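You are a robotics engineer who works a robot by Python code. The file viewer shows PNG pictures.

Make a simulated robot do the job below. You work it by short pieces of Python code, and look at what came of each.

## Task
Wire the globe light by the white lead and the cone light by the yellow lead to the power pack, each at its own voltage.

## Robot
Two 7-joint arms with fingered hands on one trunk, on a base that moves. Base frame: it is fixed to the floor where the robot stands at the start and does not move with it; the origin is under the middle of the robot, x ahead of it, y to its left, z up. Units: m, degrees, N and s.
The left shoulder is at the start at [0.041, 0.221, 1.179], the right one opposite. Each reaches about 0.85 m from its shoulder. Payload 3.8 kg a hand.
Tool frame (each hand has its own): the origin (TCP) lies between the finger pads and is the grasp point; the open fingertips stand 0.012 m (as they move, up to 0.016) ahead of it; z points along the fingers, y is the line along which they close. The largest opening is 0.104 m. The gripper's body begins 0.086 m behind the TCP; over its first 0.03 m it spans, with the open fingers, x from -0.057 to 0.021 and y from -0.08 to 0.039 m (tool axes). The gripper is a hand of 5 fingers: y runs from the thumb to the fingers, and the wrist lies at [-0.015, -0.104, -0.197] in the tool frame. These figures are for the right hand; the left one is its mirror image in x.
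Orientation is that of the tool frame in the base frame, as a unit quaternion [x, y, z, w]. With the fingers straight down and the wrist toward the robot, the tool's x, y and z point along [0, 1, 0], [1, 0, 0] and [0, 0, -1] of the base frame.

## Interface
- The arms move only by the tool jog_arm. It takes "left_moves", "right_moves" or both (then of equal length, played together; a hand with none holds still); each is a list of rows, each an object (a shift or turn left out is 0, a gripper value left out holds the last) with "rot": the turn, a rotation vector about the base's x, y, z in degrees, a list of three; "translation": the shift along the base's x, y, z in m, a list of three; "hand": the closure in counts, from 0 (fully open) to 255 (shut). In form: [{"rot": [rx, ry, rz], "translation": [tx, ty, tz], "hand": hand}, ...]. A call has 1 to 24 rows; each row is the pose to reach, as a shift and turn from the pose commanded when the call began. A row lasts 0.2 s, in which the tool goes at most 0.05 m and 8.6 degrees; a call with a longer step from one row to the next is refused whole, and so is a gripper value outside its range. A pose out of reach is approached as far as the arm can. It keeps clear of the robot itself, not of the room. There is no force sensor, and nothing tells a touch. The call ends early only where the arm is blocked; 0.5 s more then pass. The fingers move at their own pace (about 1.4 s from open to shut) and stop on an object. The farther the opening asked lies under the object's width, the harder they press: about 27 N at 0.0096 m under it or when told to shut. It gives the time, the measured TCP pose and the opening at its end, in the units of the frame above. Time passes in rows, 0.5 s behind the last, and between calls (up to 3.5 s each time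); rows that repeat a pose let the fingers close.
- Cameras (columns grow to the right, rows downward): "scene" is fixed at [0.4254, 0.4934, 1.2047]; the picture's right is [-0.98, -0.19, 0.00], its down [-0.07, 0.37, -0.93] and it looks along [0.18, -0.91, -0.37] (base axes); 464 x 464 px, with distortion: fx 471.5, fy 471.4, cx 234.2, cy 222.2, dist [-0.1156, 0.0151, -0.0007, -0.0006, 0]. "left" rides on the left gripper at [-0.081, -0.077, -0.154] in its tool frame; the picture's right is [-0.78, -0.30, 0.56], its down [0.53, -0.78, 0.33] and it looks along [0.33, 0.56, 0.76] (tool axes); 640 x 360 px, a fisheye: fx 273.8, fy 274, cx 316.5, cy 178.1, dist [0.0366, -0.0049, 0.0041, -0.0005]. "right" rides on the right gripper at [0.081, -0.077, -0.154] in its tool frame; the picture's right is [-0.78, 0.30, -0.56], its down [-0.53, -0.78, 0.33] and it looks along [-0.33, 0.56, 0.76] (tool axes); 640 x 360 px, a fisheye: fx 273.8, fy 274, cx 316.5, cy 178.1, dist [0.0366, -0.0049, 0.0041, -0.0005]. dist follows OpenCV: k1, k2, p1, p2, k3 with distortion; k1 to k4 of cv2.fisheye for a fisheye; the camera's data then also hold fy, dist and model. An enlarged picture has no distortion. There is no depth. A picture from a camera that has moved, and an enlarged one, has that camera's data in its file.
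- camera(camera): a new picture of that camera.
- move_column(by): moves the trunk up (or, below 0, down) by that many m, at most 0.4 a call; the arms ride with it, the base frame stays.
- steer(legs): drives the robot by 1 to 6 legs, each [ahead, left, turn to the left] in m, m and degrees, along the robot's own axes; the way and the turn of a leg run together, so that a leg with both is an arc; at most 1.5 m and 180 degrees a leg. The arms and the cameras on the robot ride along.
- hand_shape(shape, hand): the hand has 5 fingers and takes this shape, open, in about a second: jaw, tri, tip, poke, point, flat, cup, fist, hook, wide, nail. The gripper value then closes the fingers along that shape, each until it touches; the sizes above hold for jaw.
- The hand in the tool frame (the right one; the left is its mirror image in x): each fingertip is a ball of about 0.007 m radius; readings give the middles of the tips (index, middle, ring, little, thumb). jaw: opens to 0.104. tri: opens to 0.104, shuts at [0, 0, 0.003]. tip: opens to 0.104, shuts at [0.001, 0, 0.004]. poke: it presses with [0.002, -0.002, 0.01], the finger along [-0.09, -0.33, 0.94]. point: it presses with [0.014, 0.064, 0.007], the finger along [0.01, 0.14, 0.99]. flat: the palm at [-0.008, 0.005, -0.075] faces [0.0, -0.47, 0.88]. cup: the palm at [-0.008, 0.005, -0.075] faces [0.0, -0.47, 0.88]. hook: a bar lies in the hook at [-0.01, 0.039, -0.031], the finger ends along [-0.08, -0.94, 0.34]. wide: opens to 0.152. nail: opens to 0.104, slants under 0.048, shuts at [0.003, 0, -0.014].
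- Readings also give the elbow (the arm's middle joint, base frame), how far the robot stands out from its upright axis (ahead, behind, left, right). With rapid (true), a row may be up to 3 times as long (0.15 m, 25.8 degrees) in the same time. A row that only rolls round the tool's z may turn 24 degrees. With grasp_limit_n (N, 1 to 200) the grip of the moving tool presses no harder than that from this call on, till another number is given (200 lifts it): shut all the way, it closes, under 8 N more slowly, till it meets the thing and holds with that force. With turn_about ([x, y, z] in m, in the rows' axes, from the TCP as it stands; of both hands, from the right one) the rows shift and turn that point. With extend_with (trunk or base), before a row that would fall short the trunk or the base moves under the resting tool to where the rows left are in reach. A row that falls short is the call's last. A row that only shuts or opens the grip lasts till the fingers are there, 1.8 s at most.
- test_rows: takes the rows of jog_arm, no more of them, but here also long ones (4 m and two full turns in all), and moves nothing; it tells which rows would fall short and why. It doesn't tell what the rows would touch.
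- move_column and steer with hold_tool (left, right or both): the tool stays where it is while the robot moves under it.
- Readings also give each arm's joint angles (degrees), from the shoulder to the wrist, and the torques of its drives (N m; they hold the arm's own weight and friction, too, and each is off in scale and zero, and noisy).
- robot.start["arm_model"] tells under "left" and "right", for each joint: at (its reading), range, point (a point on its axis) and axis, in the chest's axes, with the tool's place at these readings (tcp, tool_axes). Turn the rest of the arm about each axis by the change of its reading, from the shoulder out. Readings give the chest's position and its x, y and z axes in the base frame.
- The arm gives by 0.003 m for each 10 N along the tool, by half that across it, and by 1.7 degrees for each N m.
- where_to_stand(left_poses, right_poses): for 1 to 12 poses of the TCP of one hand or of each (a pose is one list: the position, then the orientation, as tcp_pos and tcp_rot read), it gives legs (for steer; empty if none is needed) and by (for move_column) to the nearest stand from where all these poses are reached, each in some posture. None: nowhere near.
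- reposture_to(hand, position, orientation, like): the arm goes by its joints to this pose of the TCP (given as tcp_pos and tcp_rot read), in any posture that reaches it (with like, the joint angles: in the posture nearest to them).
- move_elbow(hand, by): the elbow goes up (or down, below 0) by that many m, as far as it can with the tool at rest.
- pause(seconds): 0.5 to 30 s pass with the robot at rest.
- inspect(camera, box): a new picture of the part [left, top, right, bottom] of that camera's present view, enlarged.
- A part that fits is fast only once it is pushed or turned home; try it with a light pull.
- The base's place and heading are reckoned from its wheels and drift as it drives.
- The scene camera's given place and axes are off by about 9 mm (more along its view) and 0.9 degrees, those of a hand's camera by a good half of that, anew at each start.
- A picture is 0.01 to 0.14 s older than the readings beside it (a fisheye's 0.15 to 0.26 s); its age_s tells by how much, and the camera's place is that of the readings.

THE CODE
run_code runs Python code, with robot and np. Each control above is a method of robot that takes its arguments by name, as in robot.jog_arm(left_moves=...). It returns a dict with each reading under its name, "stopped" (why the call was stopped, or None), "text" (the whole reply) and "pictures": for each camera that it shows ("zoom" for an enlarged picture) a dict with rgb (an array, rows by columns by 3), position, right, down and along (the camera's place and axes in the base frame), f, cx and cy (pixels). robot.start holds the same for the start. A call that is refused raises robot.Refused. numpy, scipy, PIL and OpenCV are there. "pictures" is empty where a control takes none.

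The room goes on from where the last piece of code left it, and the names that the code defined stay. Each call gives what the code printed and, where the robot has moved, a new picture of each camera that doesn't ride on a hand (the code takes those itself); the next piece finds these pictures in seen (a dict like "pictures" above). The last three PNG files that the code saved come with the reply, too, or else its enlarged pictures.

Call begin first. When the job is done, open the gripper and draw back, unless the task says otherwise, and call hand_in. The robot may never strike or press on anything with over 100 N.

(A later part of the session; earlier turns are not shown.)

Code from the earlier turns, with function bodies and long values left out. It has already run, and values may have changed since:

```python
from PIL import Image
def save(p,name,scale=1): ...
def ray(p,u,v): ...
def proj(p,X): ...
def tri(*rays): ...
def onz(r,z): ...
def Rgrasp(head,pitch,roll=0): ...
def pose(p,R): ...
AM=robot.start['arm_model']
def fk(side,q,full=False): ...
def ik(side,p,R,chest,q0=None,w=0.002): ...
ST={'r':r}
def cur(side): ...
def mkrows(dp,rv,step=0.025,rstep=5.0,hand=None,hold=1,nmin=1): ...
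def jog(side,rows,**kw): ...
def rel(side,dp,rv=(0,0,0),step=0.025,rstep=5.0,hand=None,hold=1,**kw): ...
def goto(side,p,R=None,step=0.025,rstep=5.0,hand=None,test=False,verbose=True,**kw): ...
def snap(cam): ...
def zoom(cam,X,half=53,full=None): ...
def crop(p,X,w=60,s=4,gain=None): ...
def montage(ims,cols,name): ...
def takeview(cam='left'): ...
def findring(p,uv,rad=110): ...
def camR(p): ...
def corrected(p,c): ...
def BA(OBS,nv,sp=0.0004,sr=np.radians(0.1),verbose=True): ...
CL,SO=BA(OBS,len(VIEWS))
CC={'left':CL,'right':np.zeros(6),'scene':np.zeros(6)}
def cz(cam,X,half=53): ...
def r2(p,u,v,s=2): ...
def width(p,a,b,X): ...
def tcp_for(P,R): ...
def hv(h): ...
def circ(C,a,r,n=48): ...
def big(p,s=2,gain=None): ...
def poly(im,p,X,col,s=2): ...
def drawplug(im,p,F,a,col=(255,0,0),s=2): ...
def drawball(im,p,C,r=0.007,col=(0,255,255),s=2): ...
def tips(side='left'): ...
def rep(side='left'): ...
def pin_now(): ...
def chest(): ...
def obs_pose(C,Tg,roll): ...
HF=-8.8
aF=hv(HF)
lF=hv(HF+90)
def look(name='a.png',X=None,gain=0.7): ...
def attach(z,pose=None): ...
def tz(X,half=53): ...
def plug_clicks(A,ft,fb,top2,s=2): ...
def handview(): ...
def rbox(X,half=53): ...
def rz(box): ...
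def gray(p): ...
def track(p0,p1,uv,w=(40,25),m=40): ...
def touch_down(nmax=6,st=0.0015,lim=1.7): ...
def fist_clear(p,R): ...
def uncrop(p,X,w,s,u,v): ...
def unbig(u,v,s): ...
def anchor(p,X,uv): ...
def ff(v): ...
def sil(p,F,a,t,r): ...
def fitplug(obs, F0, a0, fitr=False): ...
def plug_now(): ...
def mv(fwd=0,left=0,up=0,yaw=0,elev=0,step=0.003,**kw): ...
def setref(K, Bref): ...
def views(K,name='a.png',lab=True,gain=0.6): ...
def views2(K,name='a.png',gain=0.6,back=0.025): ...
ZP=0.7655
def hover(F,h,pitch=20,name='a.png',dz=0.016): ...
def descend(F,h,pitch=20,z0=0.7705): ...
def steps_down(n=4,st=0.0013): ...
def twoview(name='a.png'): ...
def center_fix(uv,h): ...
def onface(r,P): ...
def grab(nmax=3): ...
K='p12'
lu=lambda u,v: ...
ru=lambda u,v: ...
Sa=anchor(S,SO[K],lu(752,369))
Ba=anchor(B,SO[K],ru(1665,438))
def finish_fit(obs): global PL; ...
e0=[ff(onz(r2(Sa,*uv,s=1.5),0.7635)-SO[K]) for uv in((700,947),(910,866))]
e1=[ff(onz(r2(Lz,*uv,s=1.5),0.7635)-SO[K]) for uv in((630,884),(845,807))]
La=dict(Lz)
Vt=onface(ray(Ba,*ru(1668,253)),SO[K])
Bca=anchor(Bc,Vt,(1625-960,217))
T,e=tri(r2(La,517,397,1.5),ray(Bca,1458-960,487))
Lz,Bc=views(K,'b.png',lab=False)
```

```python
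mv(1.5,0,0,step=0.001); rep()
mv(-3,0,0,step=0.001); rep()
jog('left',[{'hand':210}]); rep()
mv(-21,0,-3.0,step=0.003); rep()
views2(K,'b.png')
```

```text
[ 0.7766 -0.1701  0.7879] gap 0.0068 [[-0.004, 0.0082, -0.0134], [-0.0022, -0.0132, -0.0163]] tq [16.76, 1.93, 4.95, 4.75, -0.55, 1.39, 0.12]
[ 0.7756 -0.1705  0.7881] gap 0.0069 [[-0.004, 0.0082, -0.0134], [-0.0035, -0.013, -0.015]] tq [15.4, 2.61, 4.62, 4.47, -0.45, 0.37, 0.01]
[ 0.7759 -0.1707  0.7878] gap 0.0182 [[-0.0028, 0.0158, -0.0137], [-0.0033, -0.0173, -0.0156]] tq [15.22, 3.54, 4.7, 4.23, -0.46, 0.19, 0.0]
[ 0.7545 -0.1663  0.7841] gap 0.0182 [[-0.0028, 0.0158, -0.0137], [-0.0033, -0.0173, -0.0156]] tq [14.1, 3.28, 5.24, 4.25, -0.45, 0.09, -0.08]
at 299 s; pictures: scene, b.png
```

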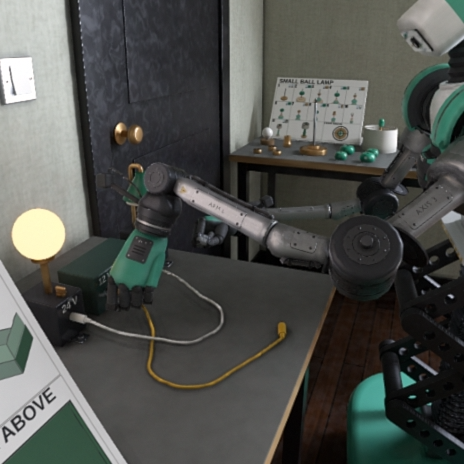

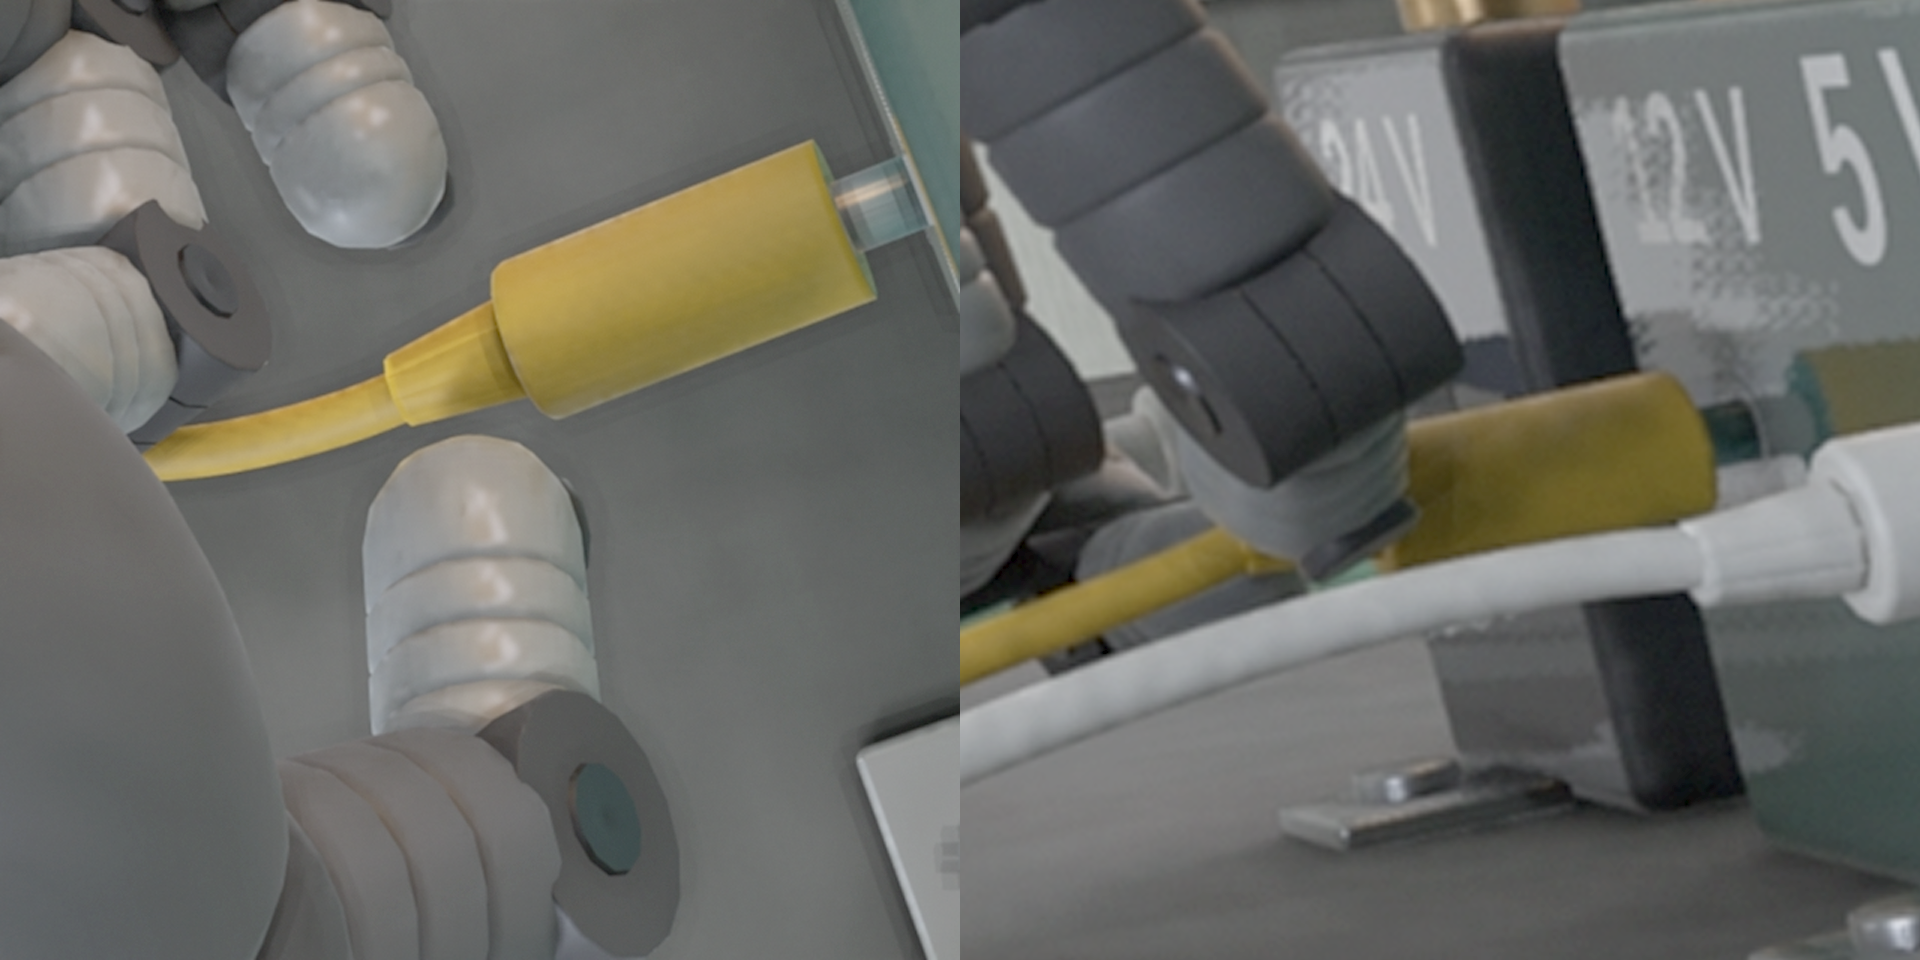

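```python
import inspect as _i
print(K, cur('left'))
views2(K,'v.png')
```

```text
p12 (array([ 0.7545, -0.1663,  0.7841]), Rotation.from_matrix(array([[-0.9621,  0.0947,  0.2558],
                            [ 0.011 ,  0.9505, -0.3106],
                            [-0.2726, -0.296 , -0.9155]])))
at 299 s; pictures: v.png
```

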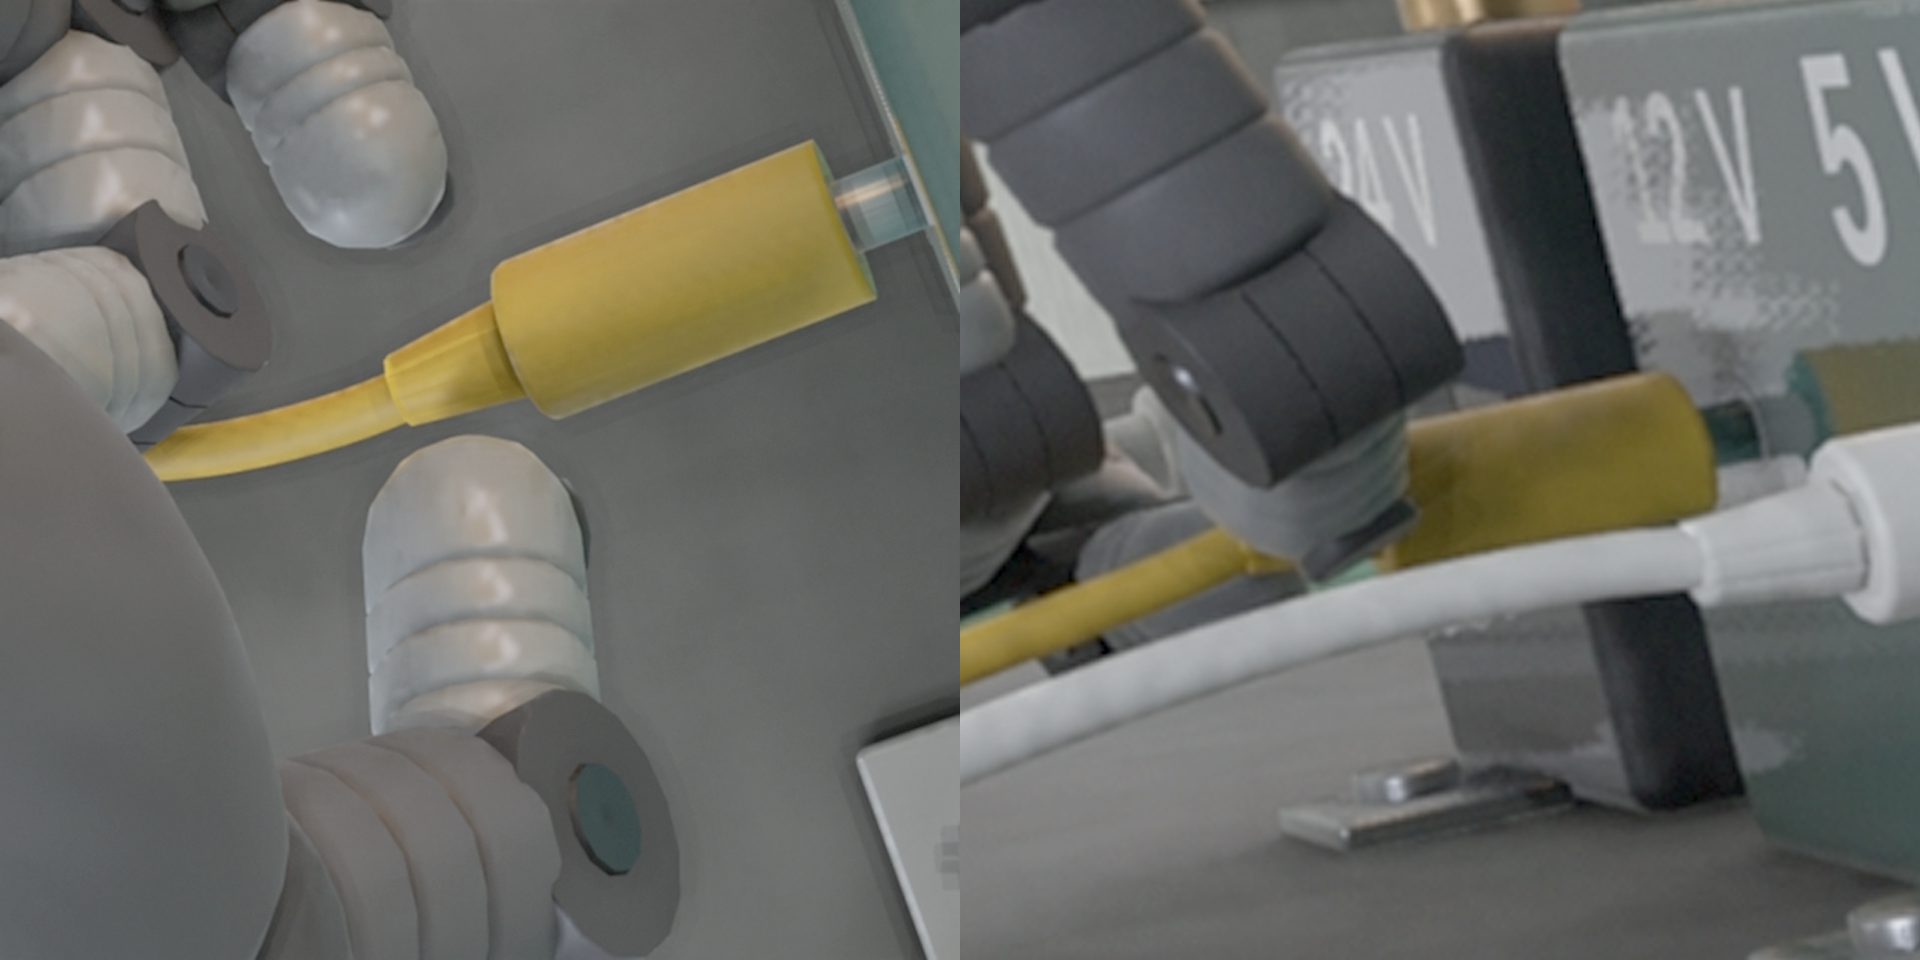

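```python
mv(0.5,-1.8,0); jog('left',[{'hand':255}],grasp_limit_n=6); rep()
mv(3.5,0,1,step=0.001); rep(); views2(K,'v.png')
```

```text
[ 0.7552 -0.1686  0.7839] gap 0.0028 [[-0.0038, 0.0063, -0.014], [-0.0019, -0.0115, -0.0157]] tq [14.92, 4.09, 5.22, 4.5, -0.41, 0.31, -0.01]
[ 0.7562 -0.1683  0.7856] gap 0.0028 [[-0.0038, 0.0063, -0.014], [-0.002, -0.0102, -0.0166]] tq [16.68, 2.53, 5.6, 5.41, -0.6, 1.43, 0.15]
at 302 s; pictures: scene, v.png
```

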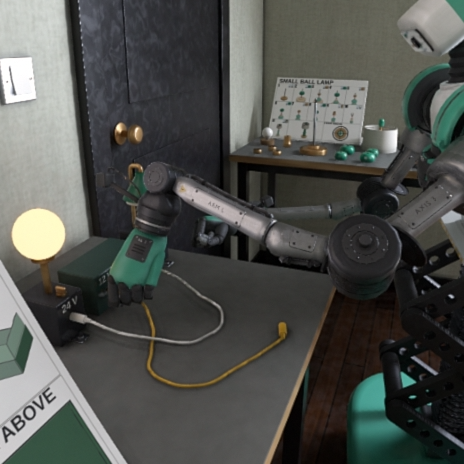

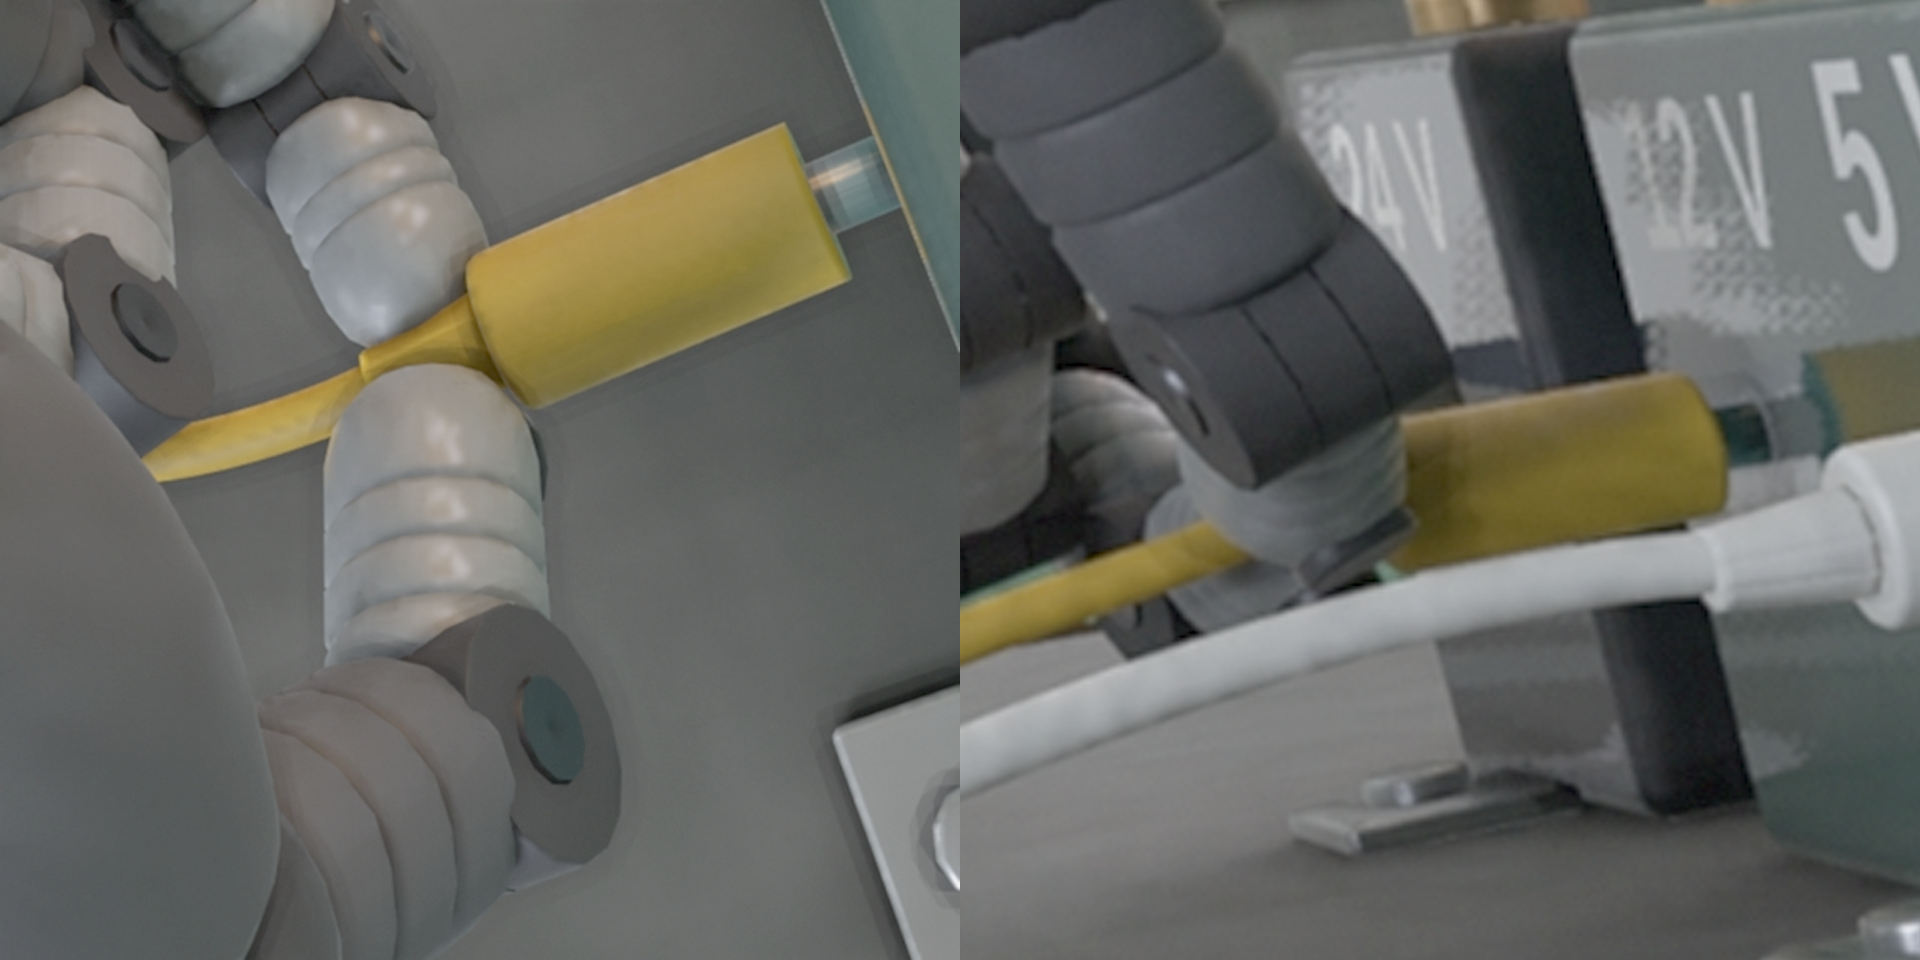

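```python
jog('left',[{'hand':255}],grasp_limit_n=10)
mv(3,0,0,step=0.001); rep()
mv(3,-0.7,0,step=0.001); rep(); views2(K,'v.png')
```

```text
[ 0.7569 -0.1663  0.7855] gap 0.0009 [[-0.0068, 0.0056, -0.0131], [-0.0018, -0.01, -0.017]] tq [18.58, 0.11, 6.06, 6.61, -0.34, 2.54, 0.16]
[ 0.7606 -0.1675  0.7851] gap 0.001 [[-0.0068, 0.0056, -0.0131], [-0.0018, -0.01, -0.017]] tq [17.89, 0.3, 5.58, 6.32, -0.25, 2.04, 0.08]
at 305 s; pictures: scene, v.png
```

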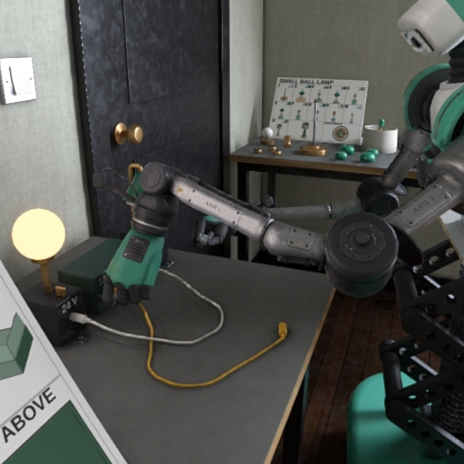

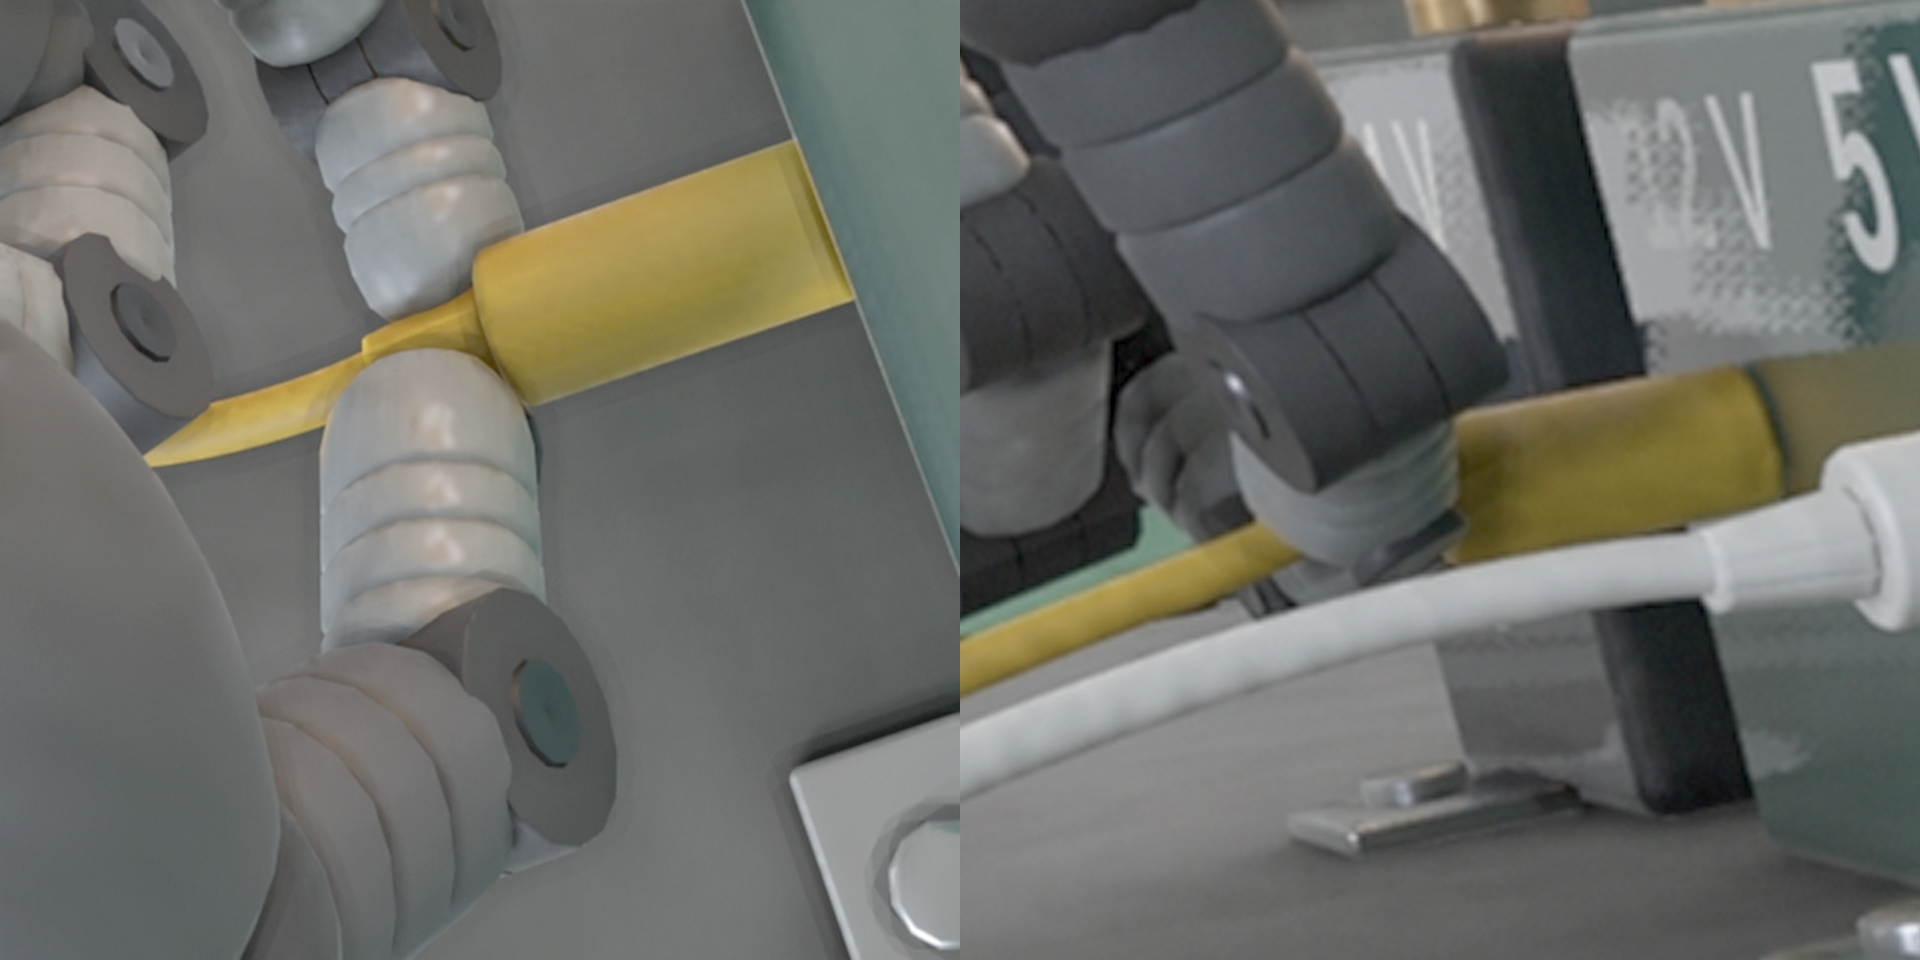

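```python
mv(2.0,-0.3,0,step=0.001); rep(); views2(K,'v.png')
```

```text
[ 0.7617 -0.1675  0.7848] gap 0.0016 [[-0.0068, 0.0056, -0.0131], [-0.0018, -0.01, -0.017]] tq [18.29, 0.34, 6.14, 6.82, -0.4, 2.77, 0.24]
at 306 s; pictures: scene, v.png
```

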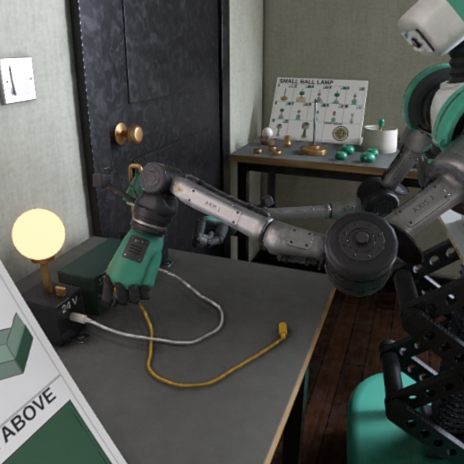

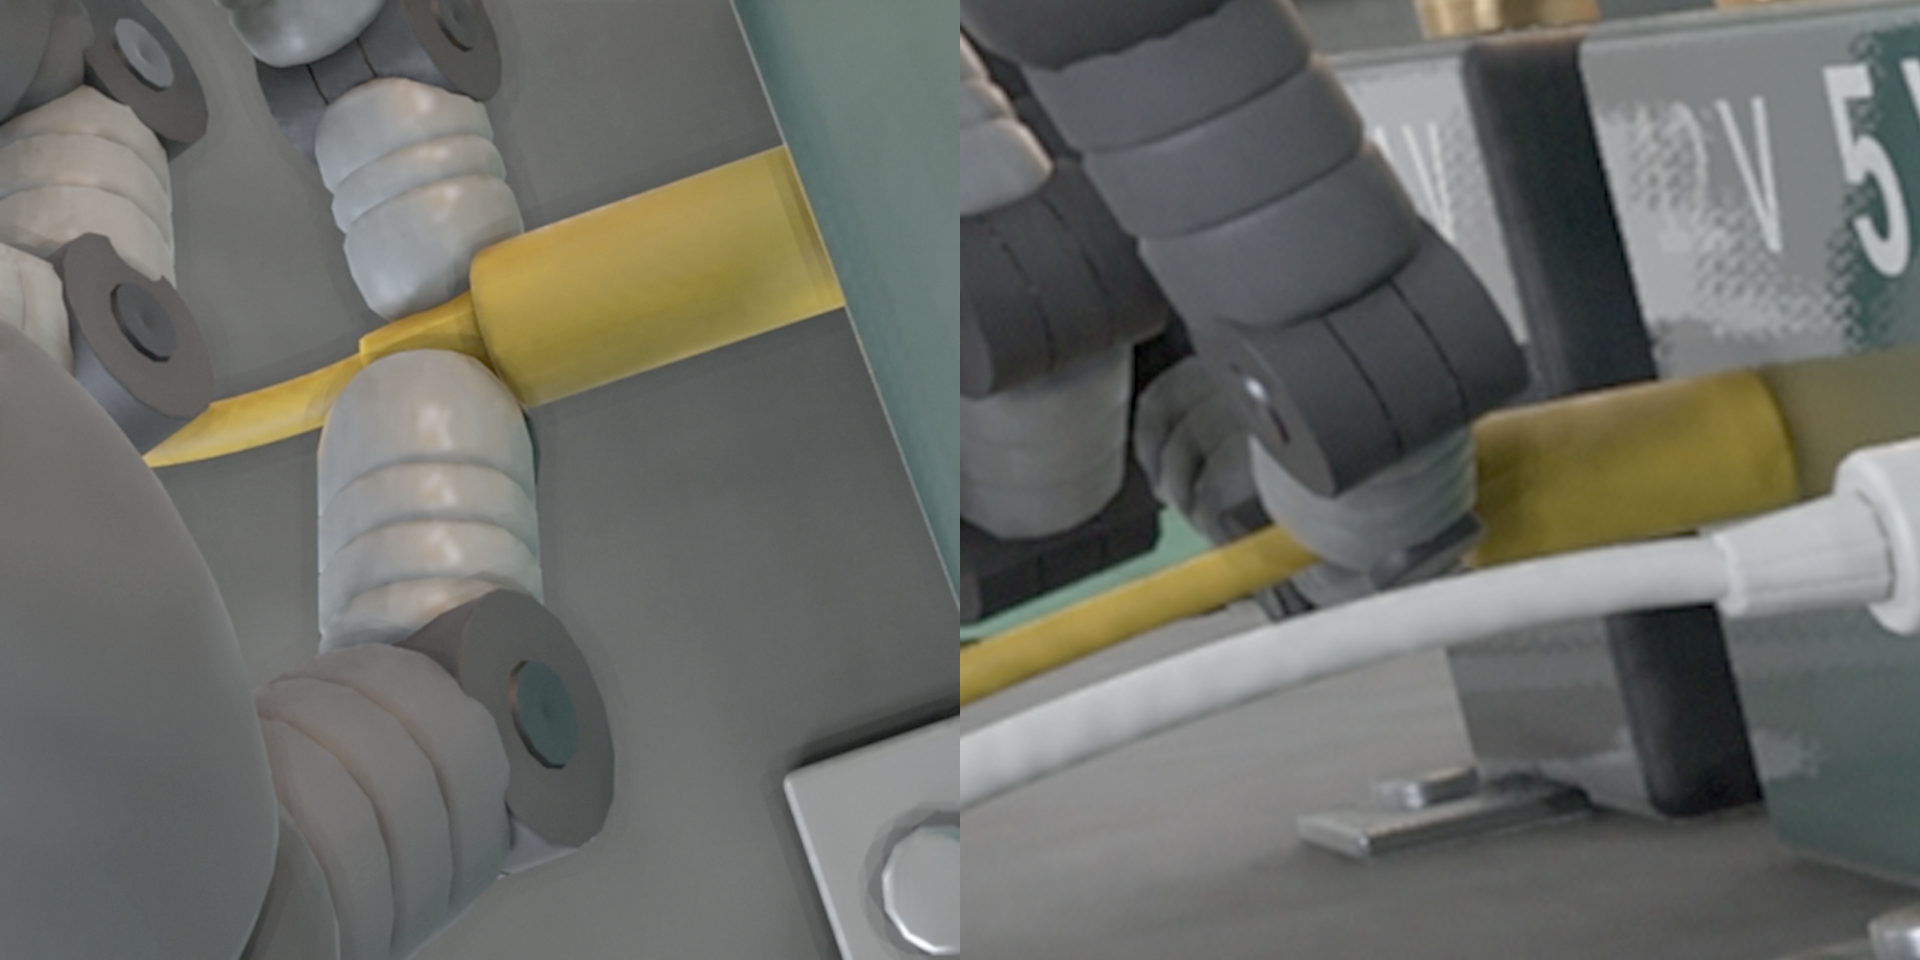

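```python
mv(1.0,0,0,step=0.001); rep()
mv(-5,0,0,step=0.001); rep()
jog('left',[{'hand':255}],grasp_limit_n=5)
mv(-3,0,0,step=0.001); rep()
mv(-1.5,0,0,step=0.001); rep(); views2(K,'v.png')
```

```text
[ 0.7618 -0.1677  0.7846] gap 0.0017 [[-0.0068, 0.0056, -0.0131], [-0.0018, -0.01, -0.017]] tq [18.96, -0.64, 5.96, 6.83, -0.3, 3.01, 0.29]
[ 0.7604 -0.17    0.7846] gap 0.0016 [[-0.0068, 0.0056, -0.0131], [-0.0032, -0.0102, -0.0162]] tq [17.07, 0.67, 5.17, 5.62, -0.08, 1.43, 0.0]
[ 0.7605 -0.1703  0.7861] gap 0.0007 [[-0.0047, 0.0072, -0.0123], [-0.003, -0.0096, -0.0146]] tq [13.65, 2.56, 4.27, 4.72, 0.11, 0.07, -0.1]
[ 0.7591 -0.1708  0.7856] gap 0.0001 [[-0.0047, 0.0072, -0.0123], [-0.003, -0.0096, -0.0146]] tq [13.4, 2.99, 4.26, 4.21, 0.12, -0.47, -0.19]
at 310 s; pictures: scene, v.png
```

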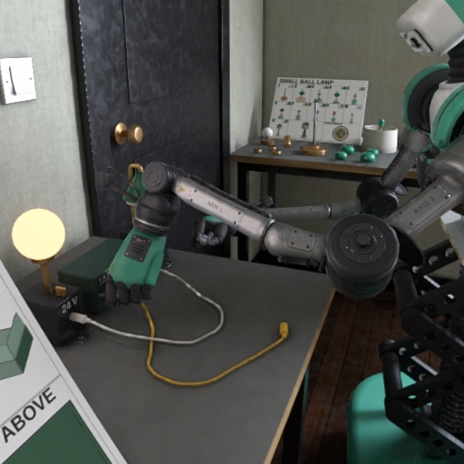

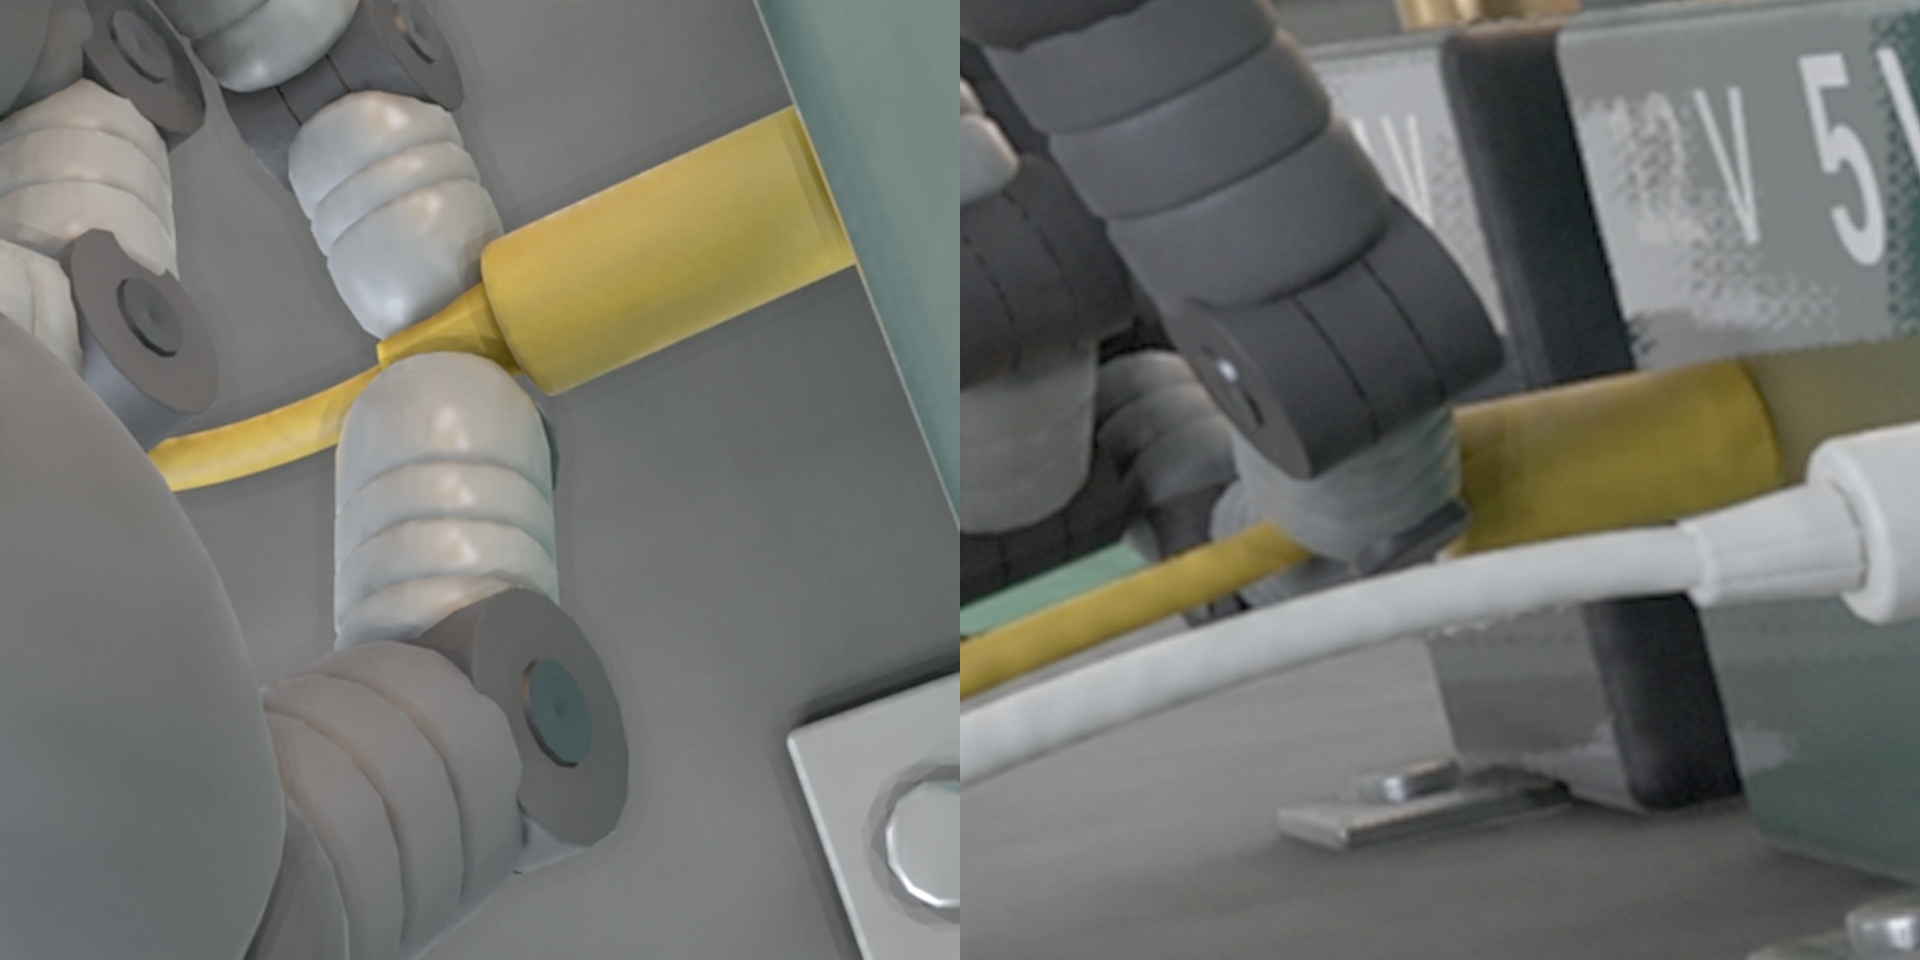

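```python
mv(1.5,0,0,step=0.001)
jog('left',[{'hand':190}]); 
mv(-10,5,35,step=0.005); rep()
mv(-40,0,50,step=0.015); rep()
Z=robot.inspect(camera='scene',box=[40,220,340,420])['pictures']['zoom']
Image.fromarray(Z['rgb']).save('a.png')
Lf=attach(snap('left')); Image.fromarray(big(Lf,2,0.8)).save('b.png')
print(ST['r']['text'])
```

```text
[ 0.75   -0.1646  0.8214] gap 0.0253 [[-0.0029, 0.02, -0.0132], [-0.0021, -0.0207, -0.0143]] tq [14.67, 4.26, 5.22, 3.95, -0.38, 0.11, -0.07]
[ 0.7101 -0.1584  0.8709] gap 0.0253 [[-0.0029, 0.02, -0.0132], [-0.0021, -0.0207, -0.0143]] tq [13.04, 5.2, 6.09, 3.64, -0.35, 0.04, -0.08]
clock: 315.0
left_tcp_pos: [0.7101, -0.1584, 0.8709]
left_tcp_rot: [0.026, 0.979, -0.152, 0.135]
left_finger_gap: 0.0253
left_shape: nail
left_fingertips: [[-0.0029, 0.02, -0.0132], [0.0091, -0.0037, -0.0472], [0.0252, -0.0069, -0.0557], [0.0357, -0.0077, -0.0628], [-0.0021, -0.0207, -0.0143]]
left_joint angles: [63.8, 43.0, -31.4, 92.2, 34.0, -109.3, 109.0]
left_joint torques: [13.04, 5.2, 6.09, 3.64, -0.35, 0.04, -0.08]
left_elbow: [0.3555, -0.0823, 0.9463]
right_tcp_pos: [0.709, -0.4781, 0.7366]
right_tcp_rot: [0.423, 0.75, 0.469, -0.199]
right_finger_gap: 0.0958
right_shape: fist
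right_fingertips: [[0.0054, -0.0053, -0.0584], [-0.01, -0.0079, -0.0579], [-0.0255, -0.0096, -0.063], [-0.0378, -0.0103, -0.0668], [0.0193, 0.0184, -0.0189]]
right_joint angles: [34.1, 10.4, -20.1, 71.1, 103.6, -39.8, -45.4]
right_joint torques: [12.39, 0.0, 2.27, 6.42, 0.6, 0.11, 0.03]
right_elbow: [0.2956, -0.7542, 0.809]
left joints allow a turn about the tool's z of: [220.0, -80.0]
trunk travel left (down, up): [-0.155, 0.301]
robot x, y, heading: [0.0899, -0.4914, 0.1]
stands out: [0.664, 0.36, 0.487, 0.33]
chest position: [0.1285, -0.491, 1.0785]
chest axes: [[0.9721, 0.0, -0.2344], [0.0, 1.0, -0.0001], [0.2344, 0.0001, 0.9721]]
at 315 s; pictures: scene, a.png, b.png
```

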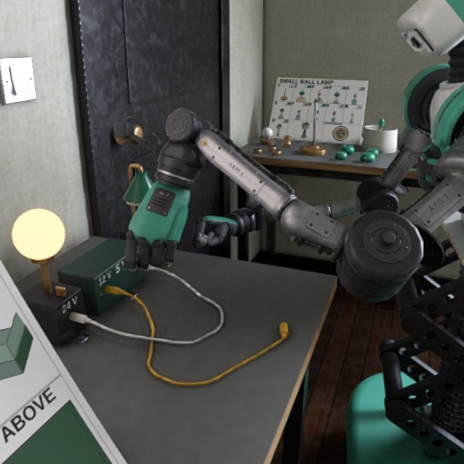

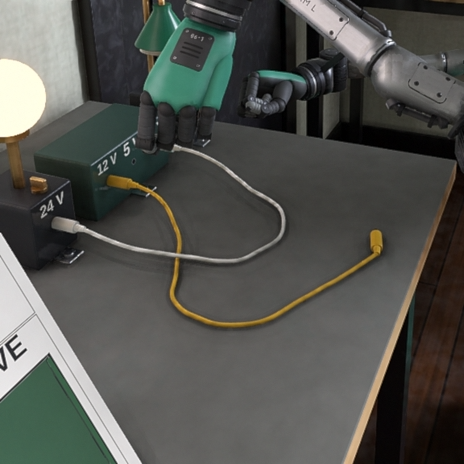

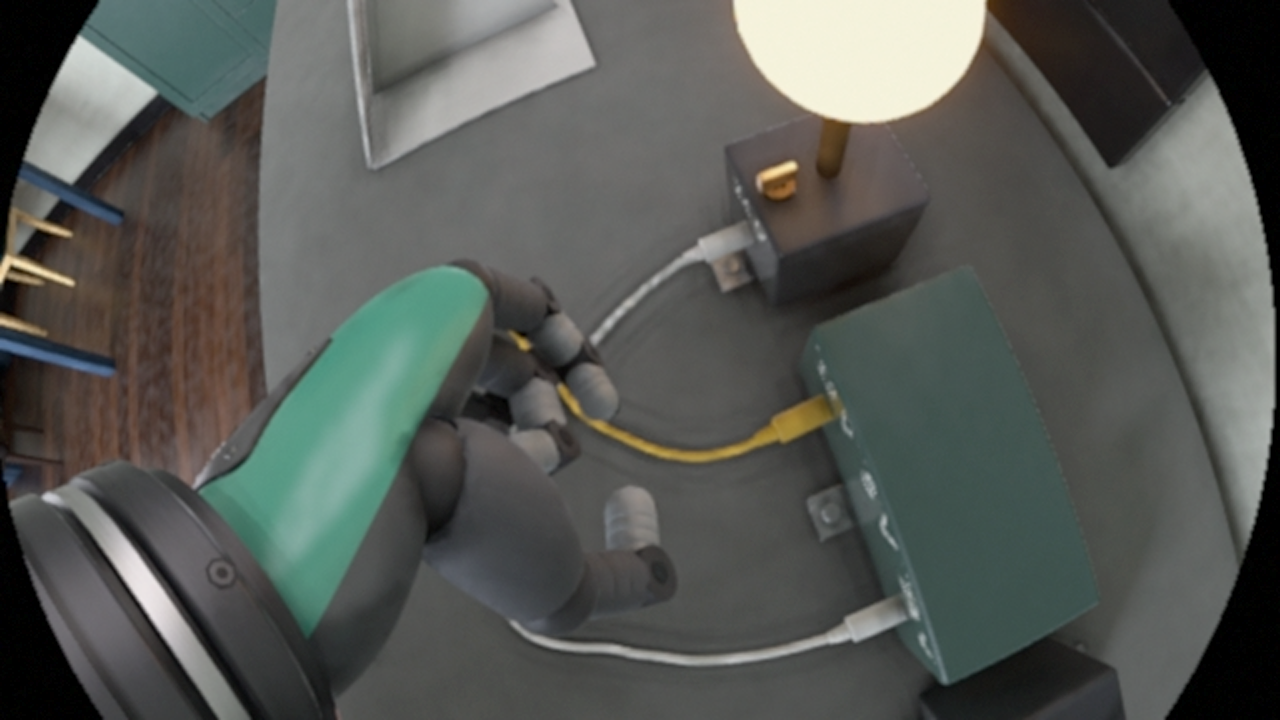

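```python
Z=robot.inspect(camera='scene',box=[245,290,325,370])['pictures']['zoom']
Image.fromarray(big(Z,2,0.8)).save('a.png'); ZS=Z
Rr=snap('right'); Image.fromarray(big(Rr,2,0.8)).save('b.png')
Z0=robot.inspect(camera='scene',box=[40,220,340,420])['pictures']['zoom']
for uv in [(135,186),(165,210),(180,245),(173,295),(195,317),(235,325),(275,315),(320,290),(375,255),(377,232)]:
    print(uv,onz(ray(Z0,*uv),0.762))
print('white')
for uv in [(78,229),(130,247),(180,256),(230,261),(270,247),(283,218),(262,196),(220,163),(175,148)]:
    print(uv,onz(ray(Z0,*uv),0.762))
print('edge')
for uv in [(455,165),(410,305),(352,460)]:
    print(uv,onz(ray(Z0,*uv),0.759))
```

```text
(135, 186) [ 0.7706 -0.2059  0.762 ]
(165, 210) [ 0.7145 -0.1617  0.762 ]
(180, 245) [ 0.6735 -0.0998  0.762 ]
(173, 295) [ 0.6517 -0.0213  0.762 ]
(195, 317) [0.6208 0.004  0.762 ]
(235, 325) [0.5818 0.0071 0.762 ]
(275, 315) [ 0.5493 -0.0127  0.762 ]
(320, 290) [ 0.5145 -0.0557  0.762 ]
(375, 255) [ 0.4677 -0.1221  0.762 ]
(377, 232) [ 0.4696 -0.1643  0.762 ]
white
(78, 229) [ 0.7947 -0.1067  0.762 ]
(130, 247) [ 0.7243 -0.0862  0.762 ]
(180, 256) [ 0.6667 -0.0814  0.762 ]
(230, 261) [ 0.6132 -0.0832  0.762 ]
(270, 247) [ 0.5784 -0.1147  0.762 ]
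(283, 218) [ 0.5769 -0.1716  0.762 ]
(262, 196) [ 0.6118 -0.2131  0.762 ]
(220, 163) [ 0.6856 -0.2822  0.762 ]
(175, 148) [ 0.7583 -0.3111  0.762 ]
edge
(455, 165) [ 0.3841 -0.3412  0.759 ]
(410, 305) [ 0.4279 -0.0542  0.759 ]
(352, 460) [0.4605 0.1231 0.759 ]
at 315 s; pictures: a.png, b.png
```

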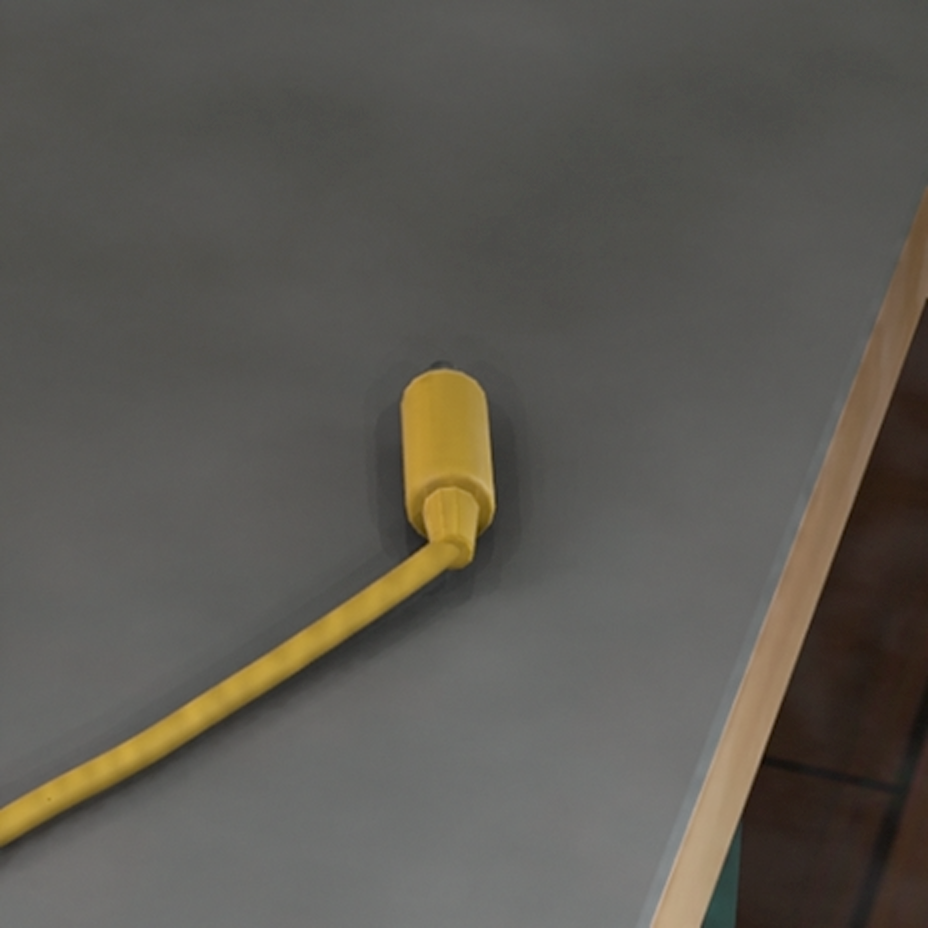

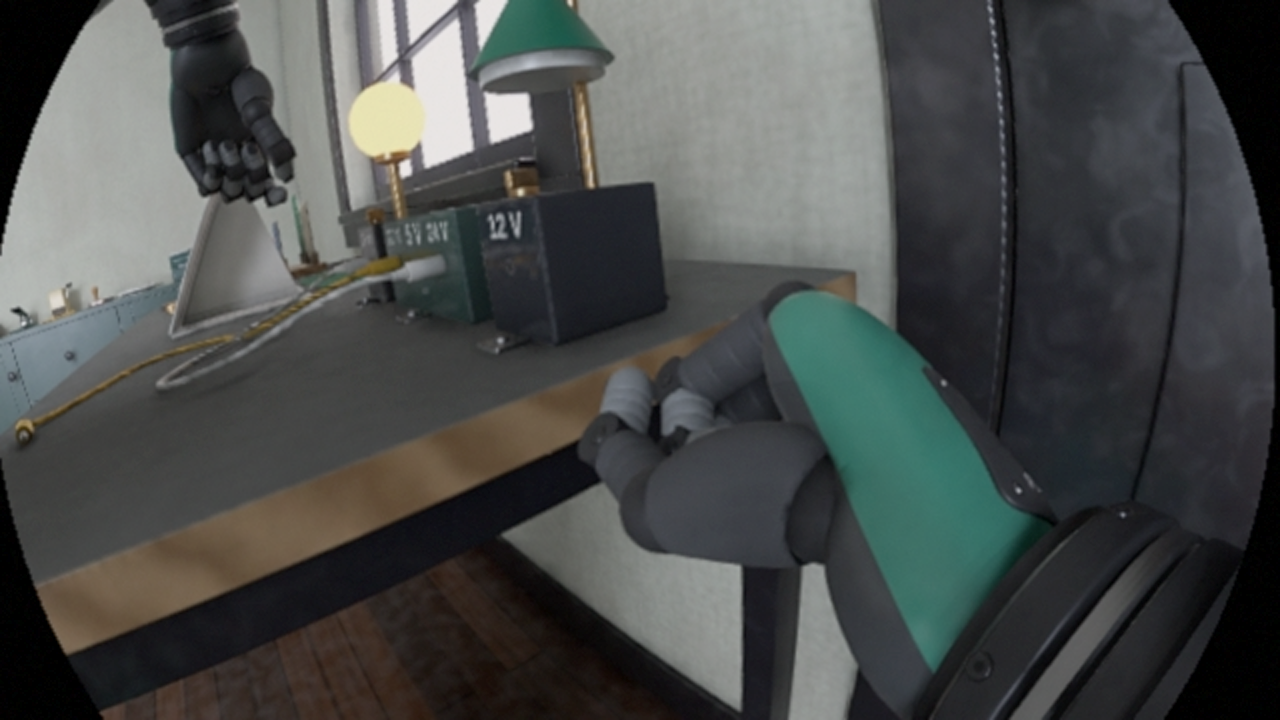

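```python
Fy=onz(r2(ZS,443,392),ZP); By=onz(r2(ZS,451,508),ZP); print(Fy,By,np.linalg.norm(Fy-By)); hy=np.degrees(np.arctan2(*(Fy-By)[[1,0]])); print(hy)
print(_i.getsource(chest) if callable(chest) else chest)
print(CC.keys() if hasattr(CC,'keys') else CC)
Rg=Rgrasp(hy,20); G=Fy-0.016*hv(hy)
goto('left',tcp_for(G+[0,0,0.09],Rg),Rg,test=True)
q0=ST['r']['left_joint angles']
ch=chest() if callable(chest) else chest
for P,R in [(G+[0,0,0.09],Rg),(G,Rg)]+[(SO['cone']-d*aF,Rgrasp(HF,p,r)) for d in (0.056,0.02) for p,r in [(20,0),(20,-10),(20,-20),(17,-5),(25,-10),(30,-10),(30,-20)]]:
    q,e,pts=ik('left',tcp_for(P,R),R,ch,q0); cam=tcp_for(P,R)+R.apply([-0.081,-0.077,-0.154])
    print(q.round(0),round(e,4),'elbow',pts[3].round(3),'cam',ff(cam-SO['cone']).round(3))
print(np.array(AM['left']['range']))
```

```text
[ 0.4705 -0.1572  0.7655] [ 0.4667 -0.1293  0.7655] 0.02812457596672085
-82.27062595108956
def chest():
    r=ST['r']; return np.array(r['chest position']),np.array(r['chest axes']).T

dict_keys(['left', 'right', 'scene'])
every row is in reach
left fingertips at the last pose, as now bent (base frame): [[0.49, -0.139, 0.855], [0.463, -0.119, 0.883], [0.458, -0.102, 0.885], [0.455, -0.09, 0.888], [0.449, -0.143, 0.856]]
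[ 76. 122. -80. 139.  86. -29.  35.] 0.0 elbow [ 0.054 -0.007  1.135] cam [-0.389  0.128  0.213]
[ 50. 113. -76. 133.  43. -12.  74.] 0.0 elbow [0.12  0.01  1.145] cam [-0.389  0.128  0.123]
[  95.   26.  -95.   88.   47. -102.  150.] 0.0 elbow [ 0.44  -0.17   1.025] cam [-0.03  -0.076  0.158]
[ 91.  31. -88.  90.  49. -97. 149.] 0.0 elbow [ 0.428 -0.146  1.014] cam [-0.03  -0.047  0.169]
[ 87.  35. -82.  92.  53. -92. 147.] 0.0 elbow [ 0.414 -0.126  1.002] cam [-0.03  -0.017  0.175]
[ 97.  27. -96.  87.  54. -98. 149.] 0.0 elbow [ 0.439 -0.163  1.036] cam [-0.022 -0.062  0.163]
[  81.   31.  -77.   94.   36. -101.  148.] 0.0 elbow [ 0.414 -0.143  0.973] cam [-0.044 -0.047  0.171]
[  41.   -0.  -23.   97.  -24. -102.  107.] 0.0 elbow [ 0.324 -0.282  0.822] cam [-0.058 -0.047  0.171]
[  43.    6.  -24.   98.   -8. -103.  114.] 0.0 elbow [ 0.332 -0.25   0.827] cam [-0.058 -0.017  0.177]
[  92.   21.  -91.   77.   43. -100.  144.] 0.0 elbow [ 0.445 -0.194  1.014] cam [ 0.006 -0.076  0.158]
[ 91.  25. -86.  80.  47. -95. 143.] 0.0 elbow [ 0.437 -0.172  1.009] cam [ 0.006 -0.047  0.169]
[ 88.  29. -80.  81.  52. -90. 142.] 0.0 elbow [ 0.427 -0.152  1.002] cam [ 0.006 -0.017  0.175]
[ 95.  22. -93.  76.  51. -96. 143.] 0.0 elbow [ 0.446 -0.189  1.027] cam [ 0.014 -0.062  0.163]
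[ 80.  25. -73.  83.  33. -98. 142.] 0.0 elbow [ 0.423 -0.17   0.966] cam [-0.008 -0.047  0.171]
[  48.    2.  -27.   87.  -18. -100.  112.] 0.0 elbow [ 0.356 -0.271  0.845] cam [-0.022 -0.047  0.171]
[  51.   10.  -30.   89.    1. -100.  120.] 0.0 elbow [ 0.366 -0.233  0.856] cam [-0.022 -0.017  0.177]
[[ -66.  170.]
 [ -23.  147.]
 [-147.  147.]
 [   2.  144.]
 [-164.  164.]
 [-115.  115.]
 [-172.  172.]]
at 315 s; pictures: scene
```

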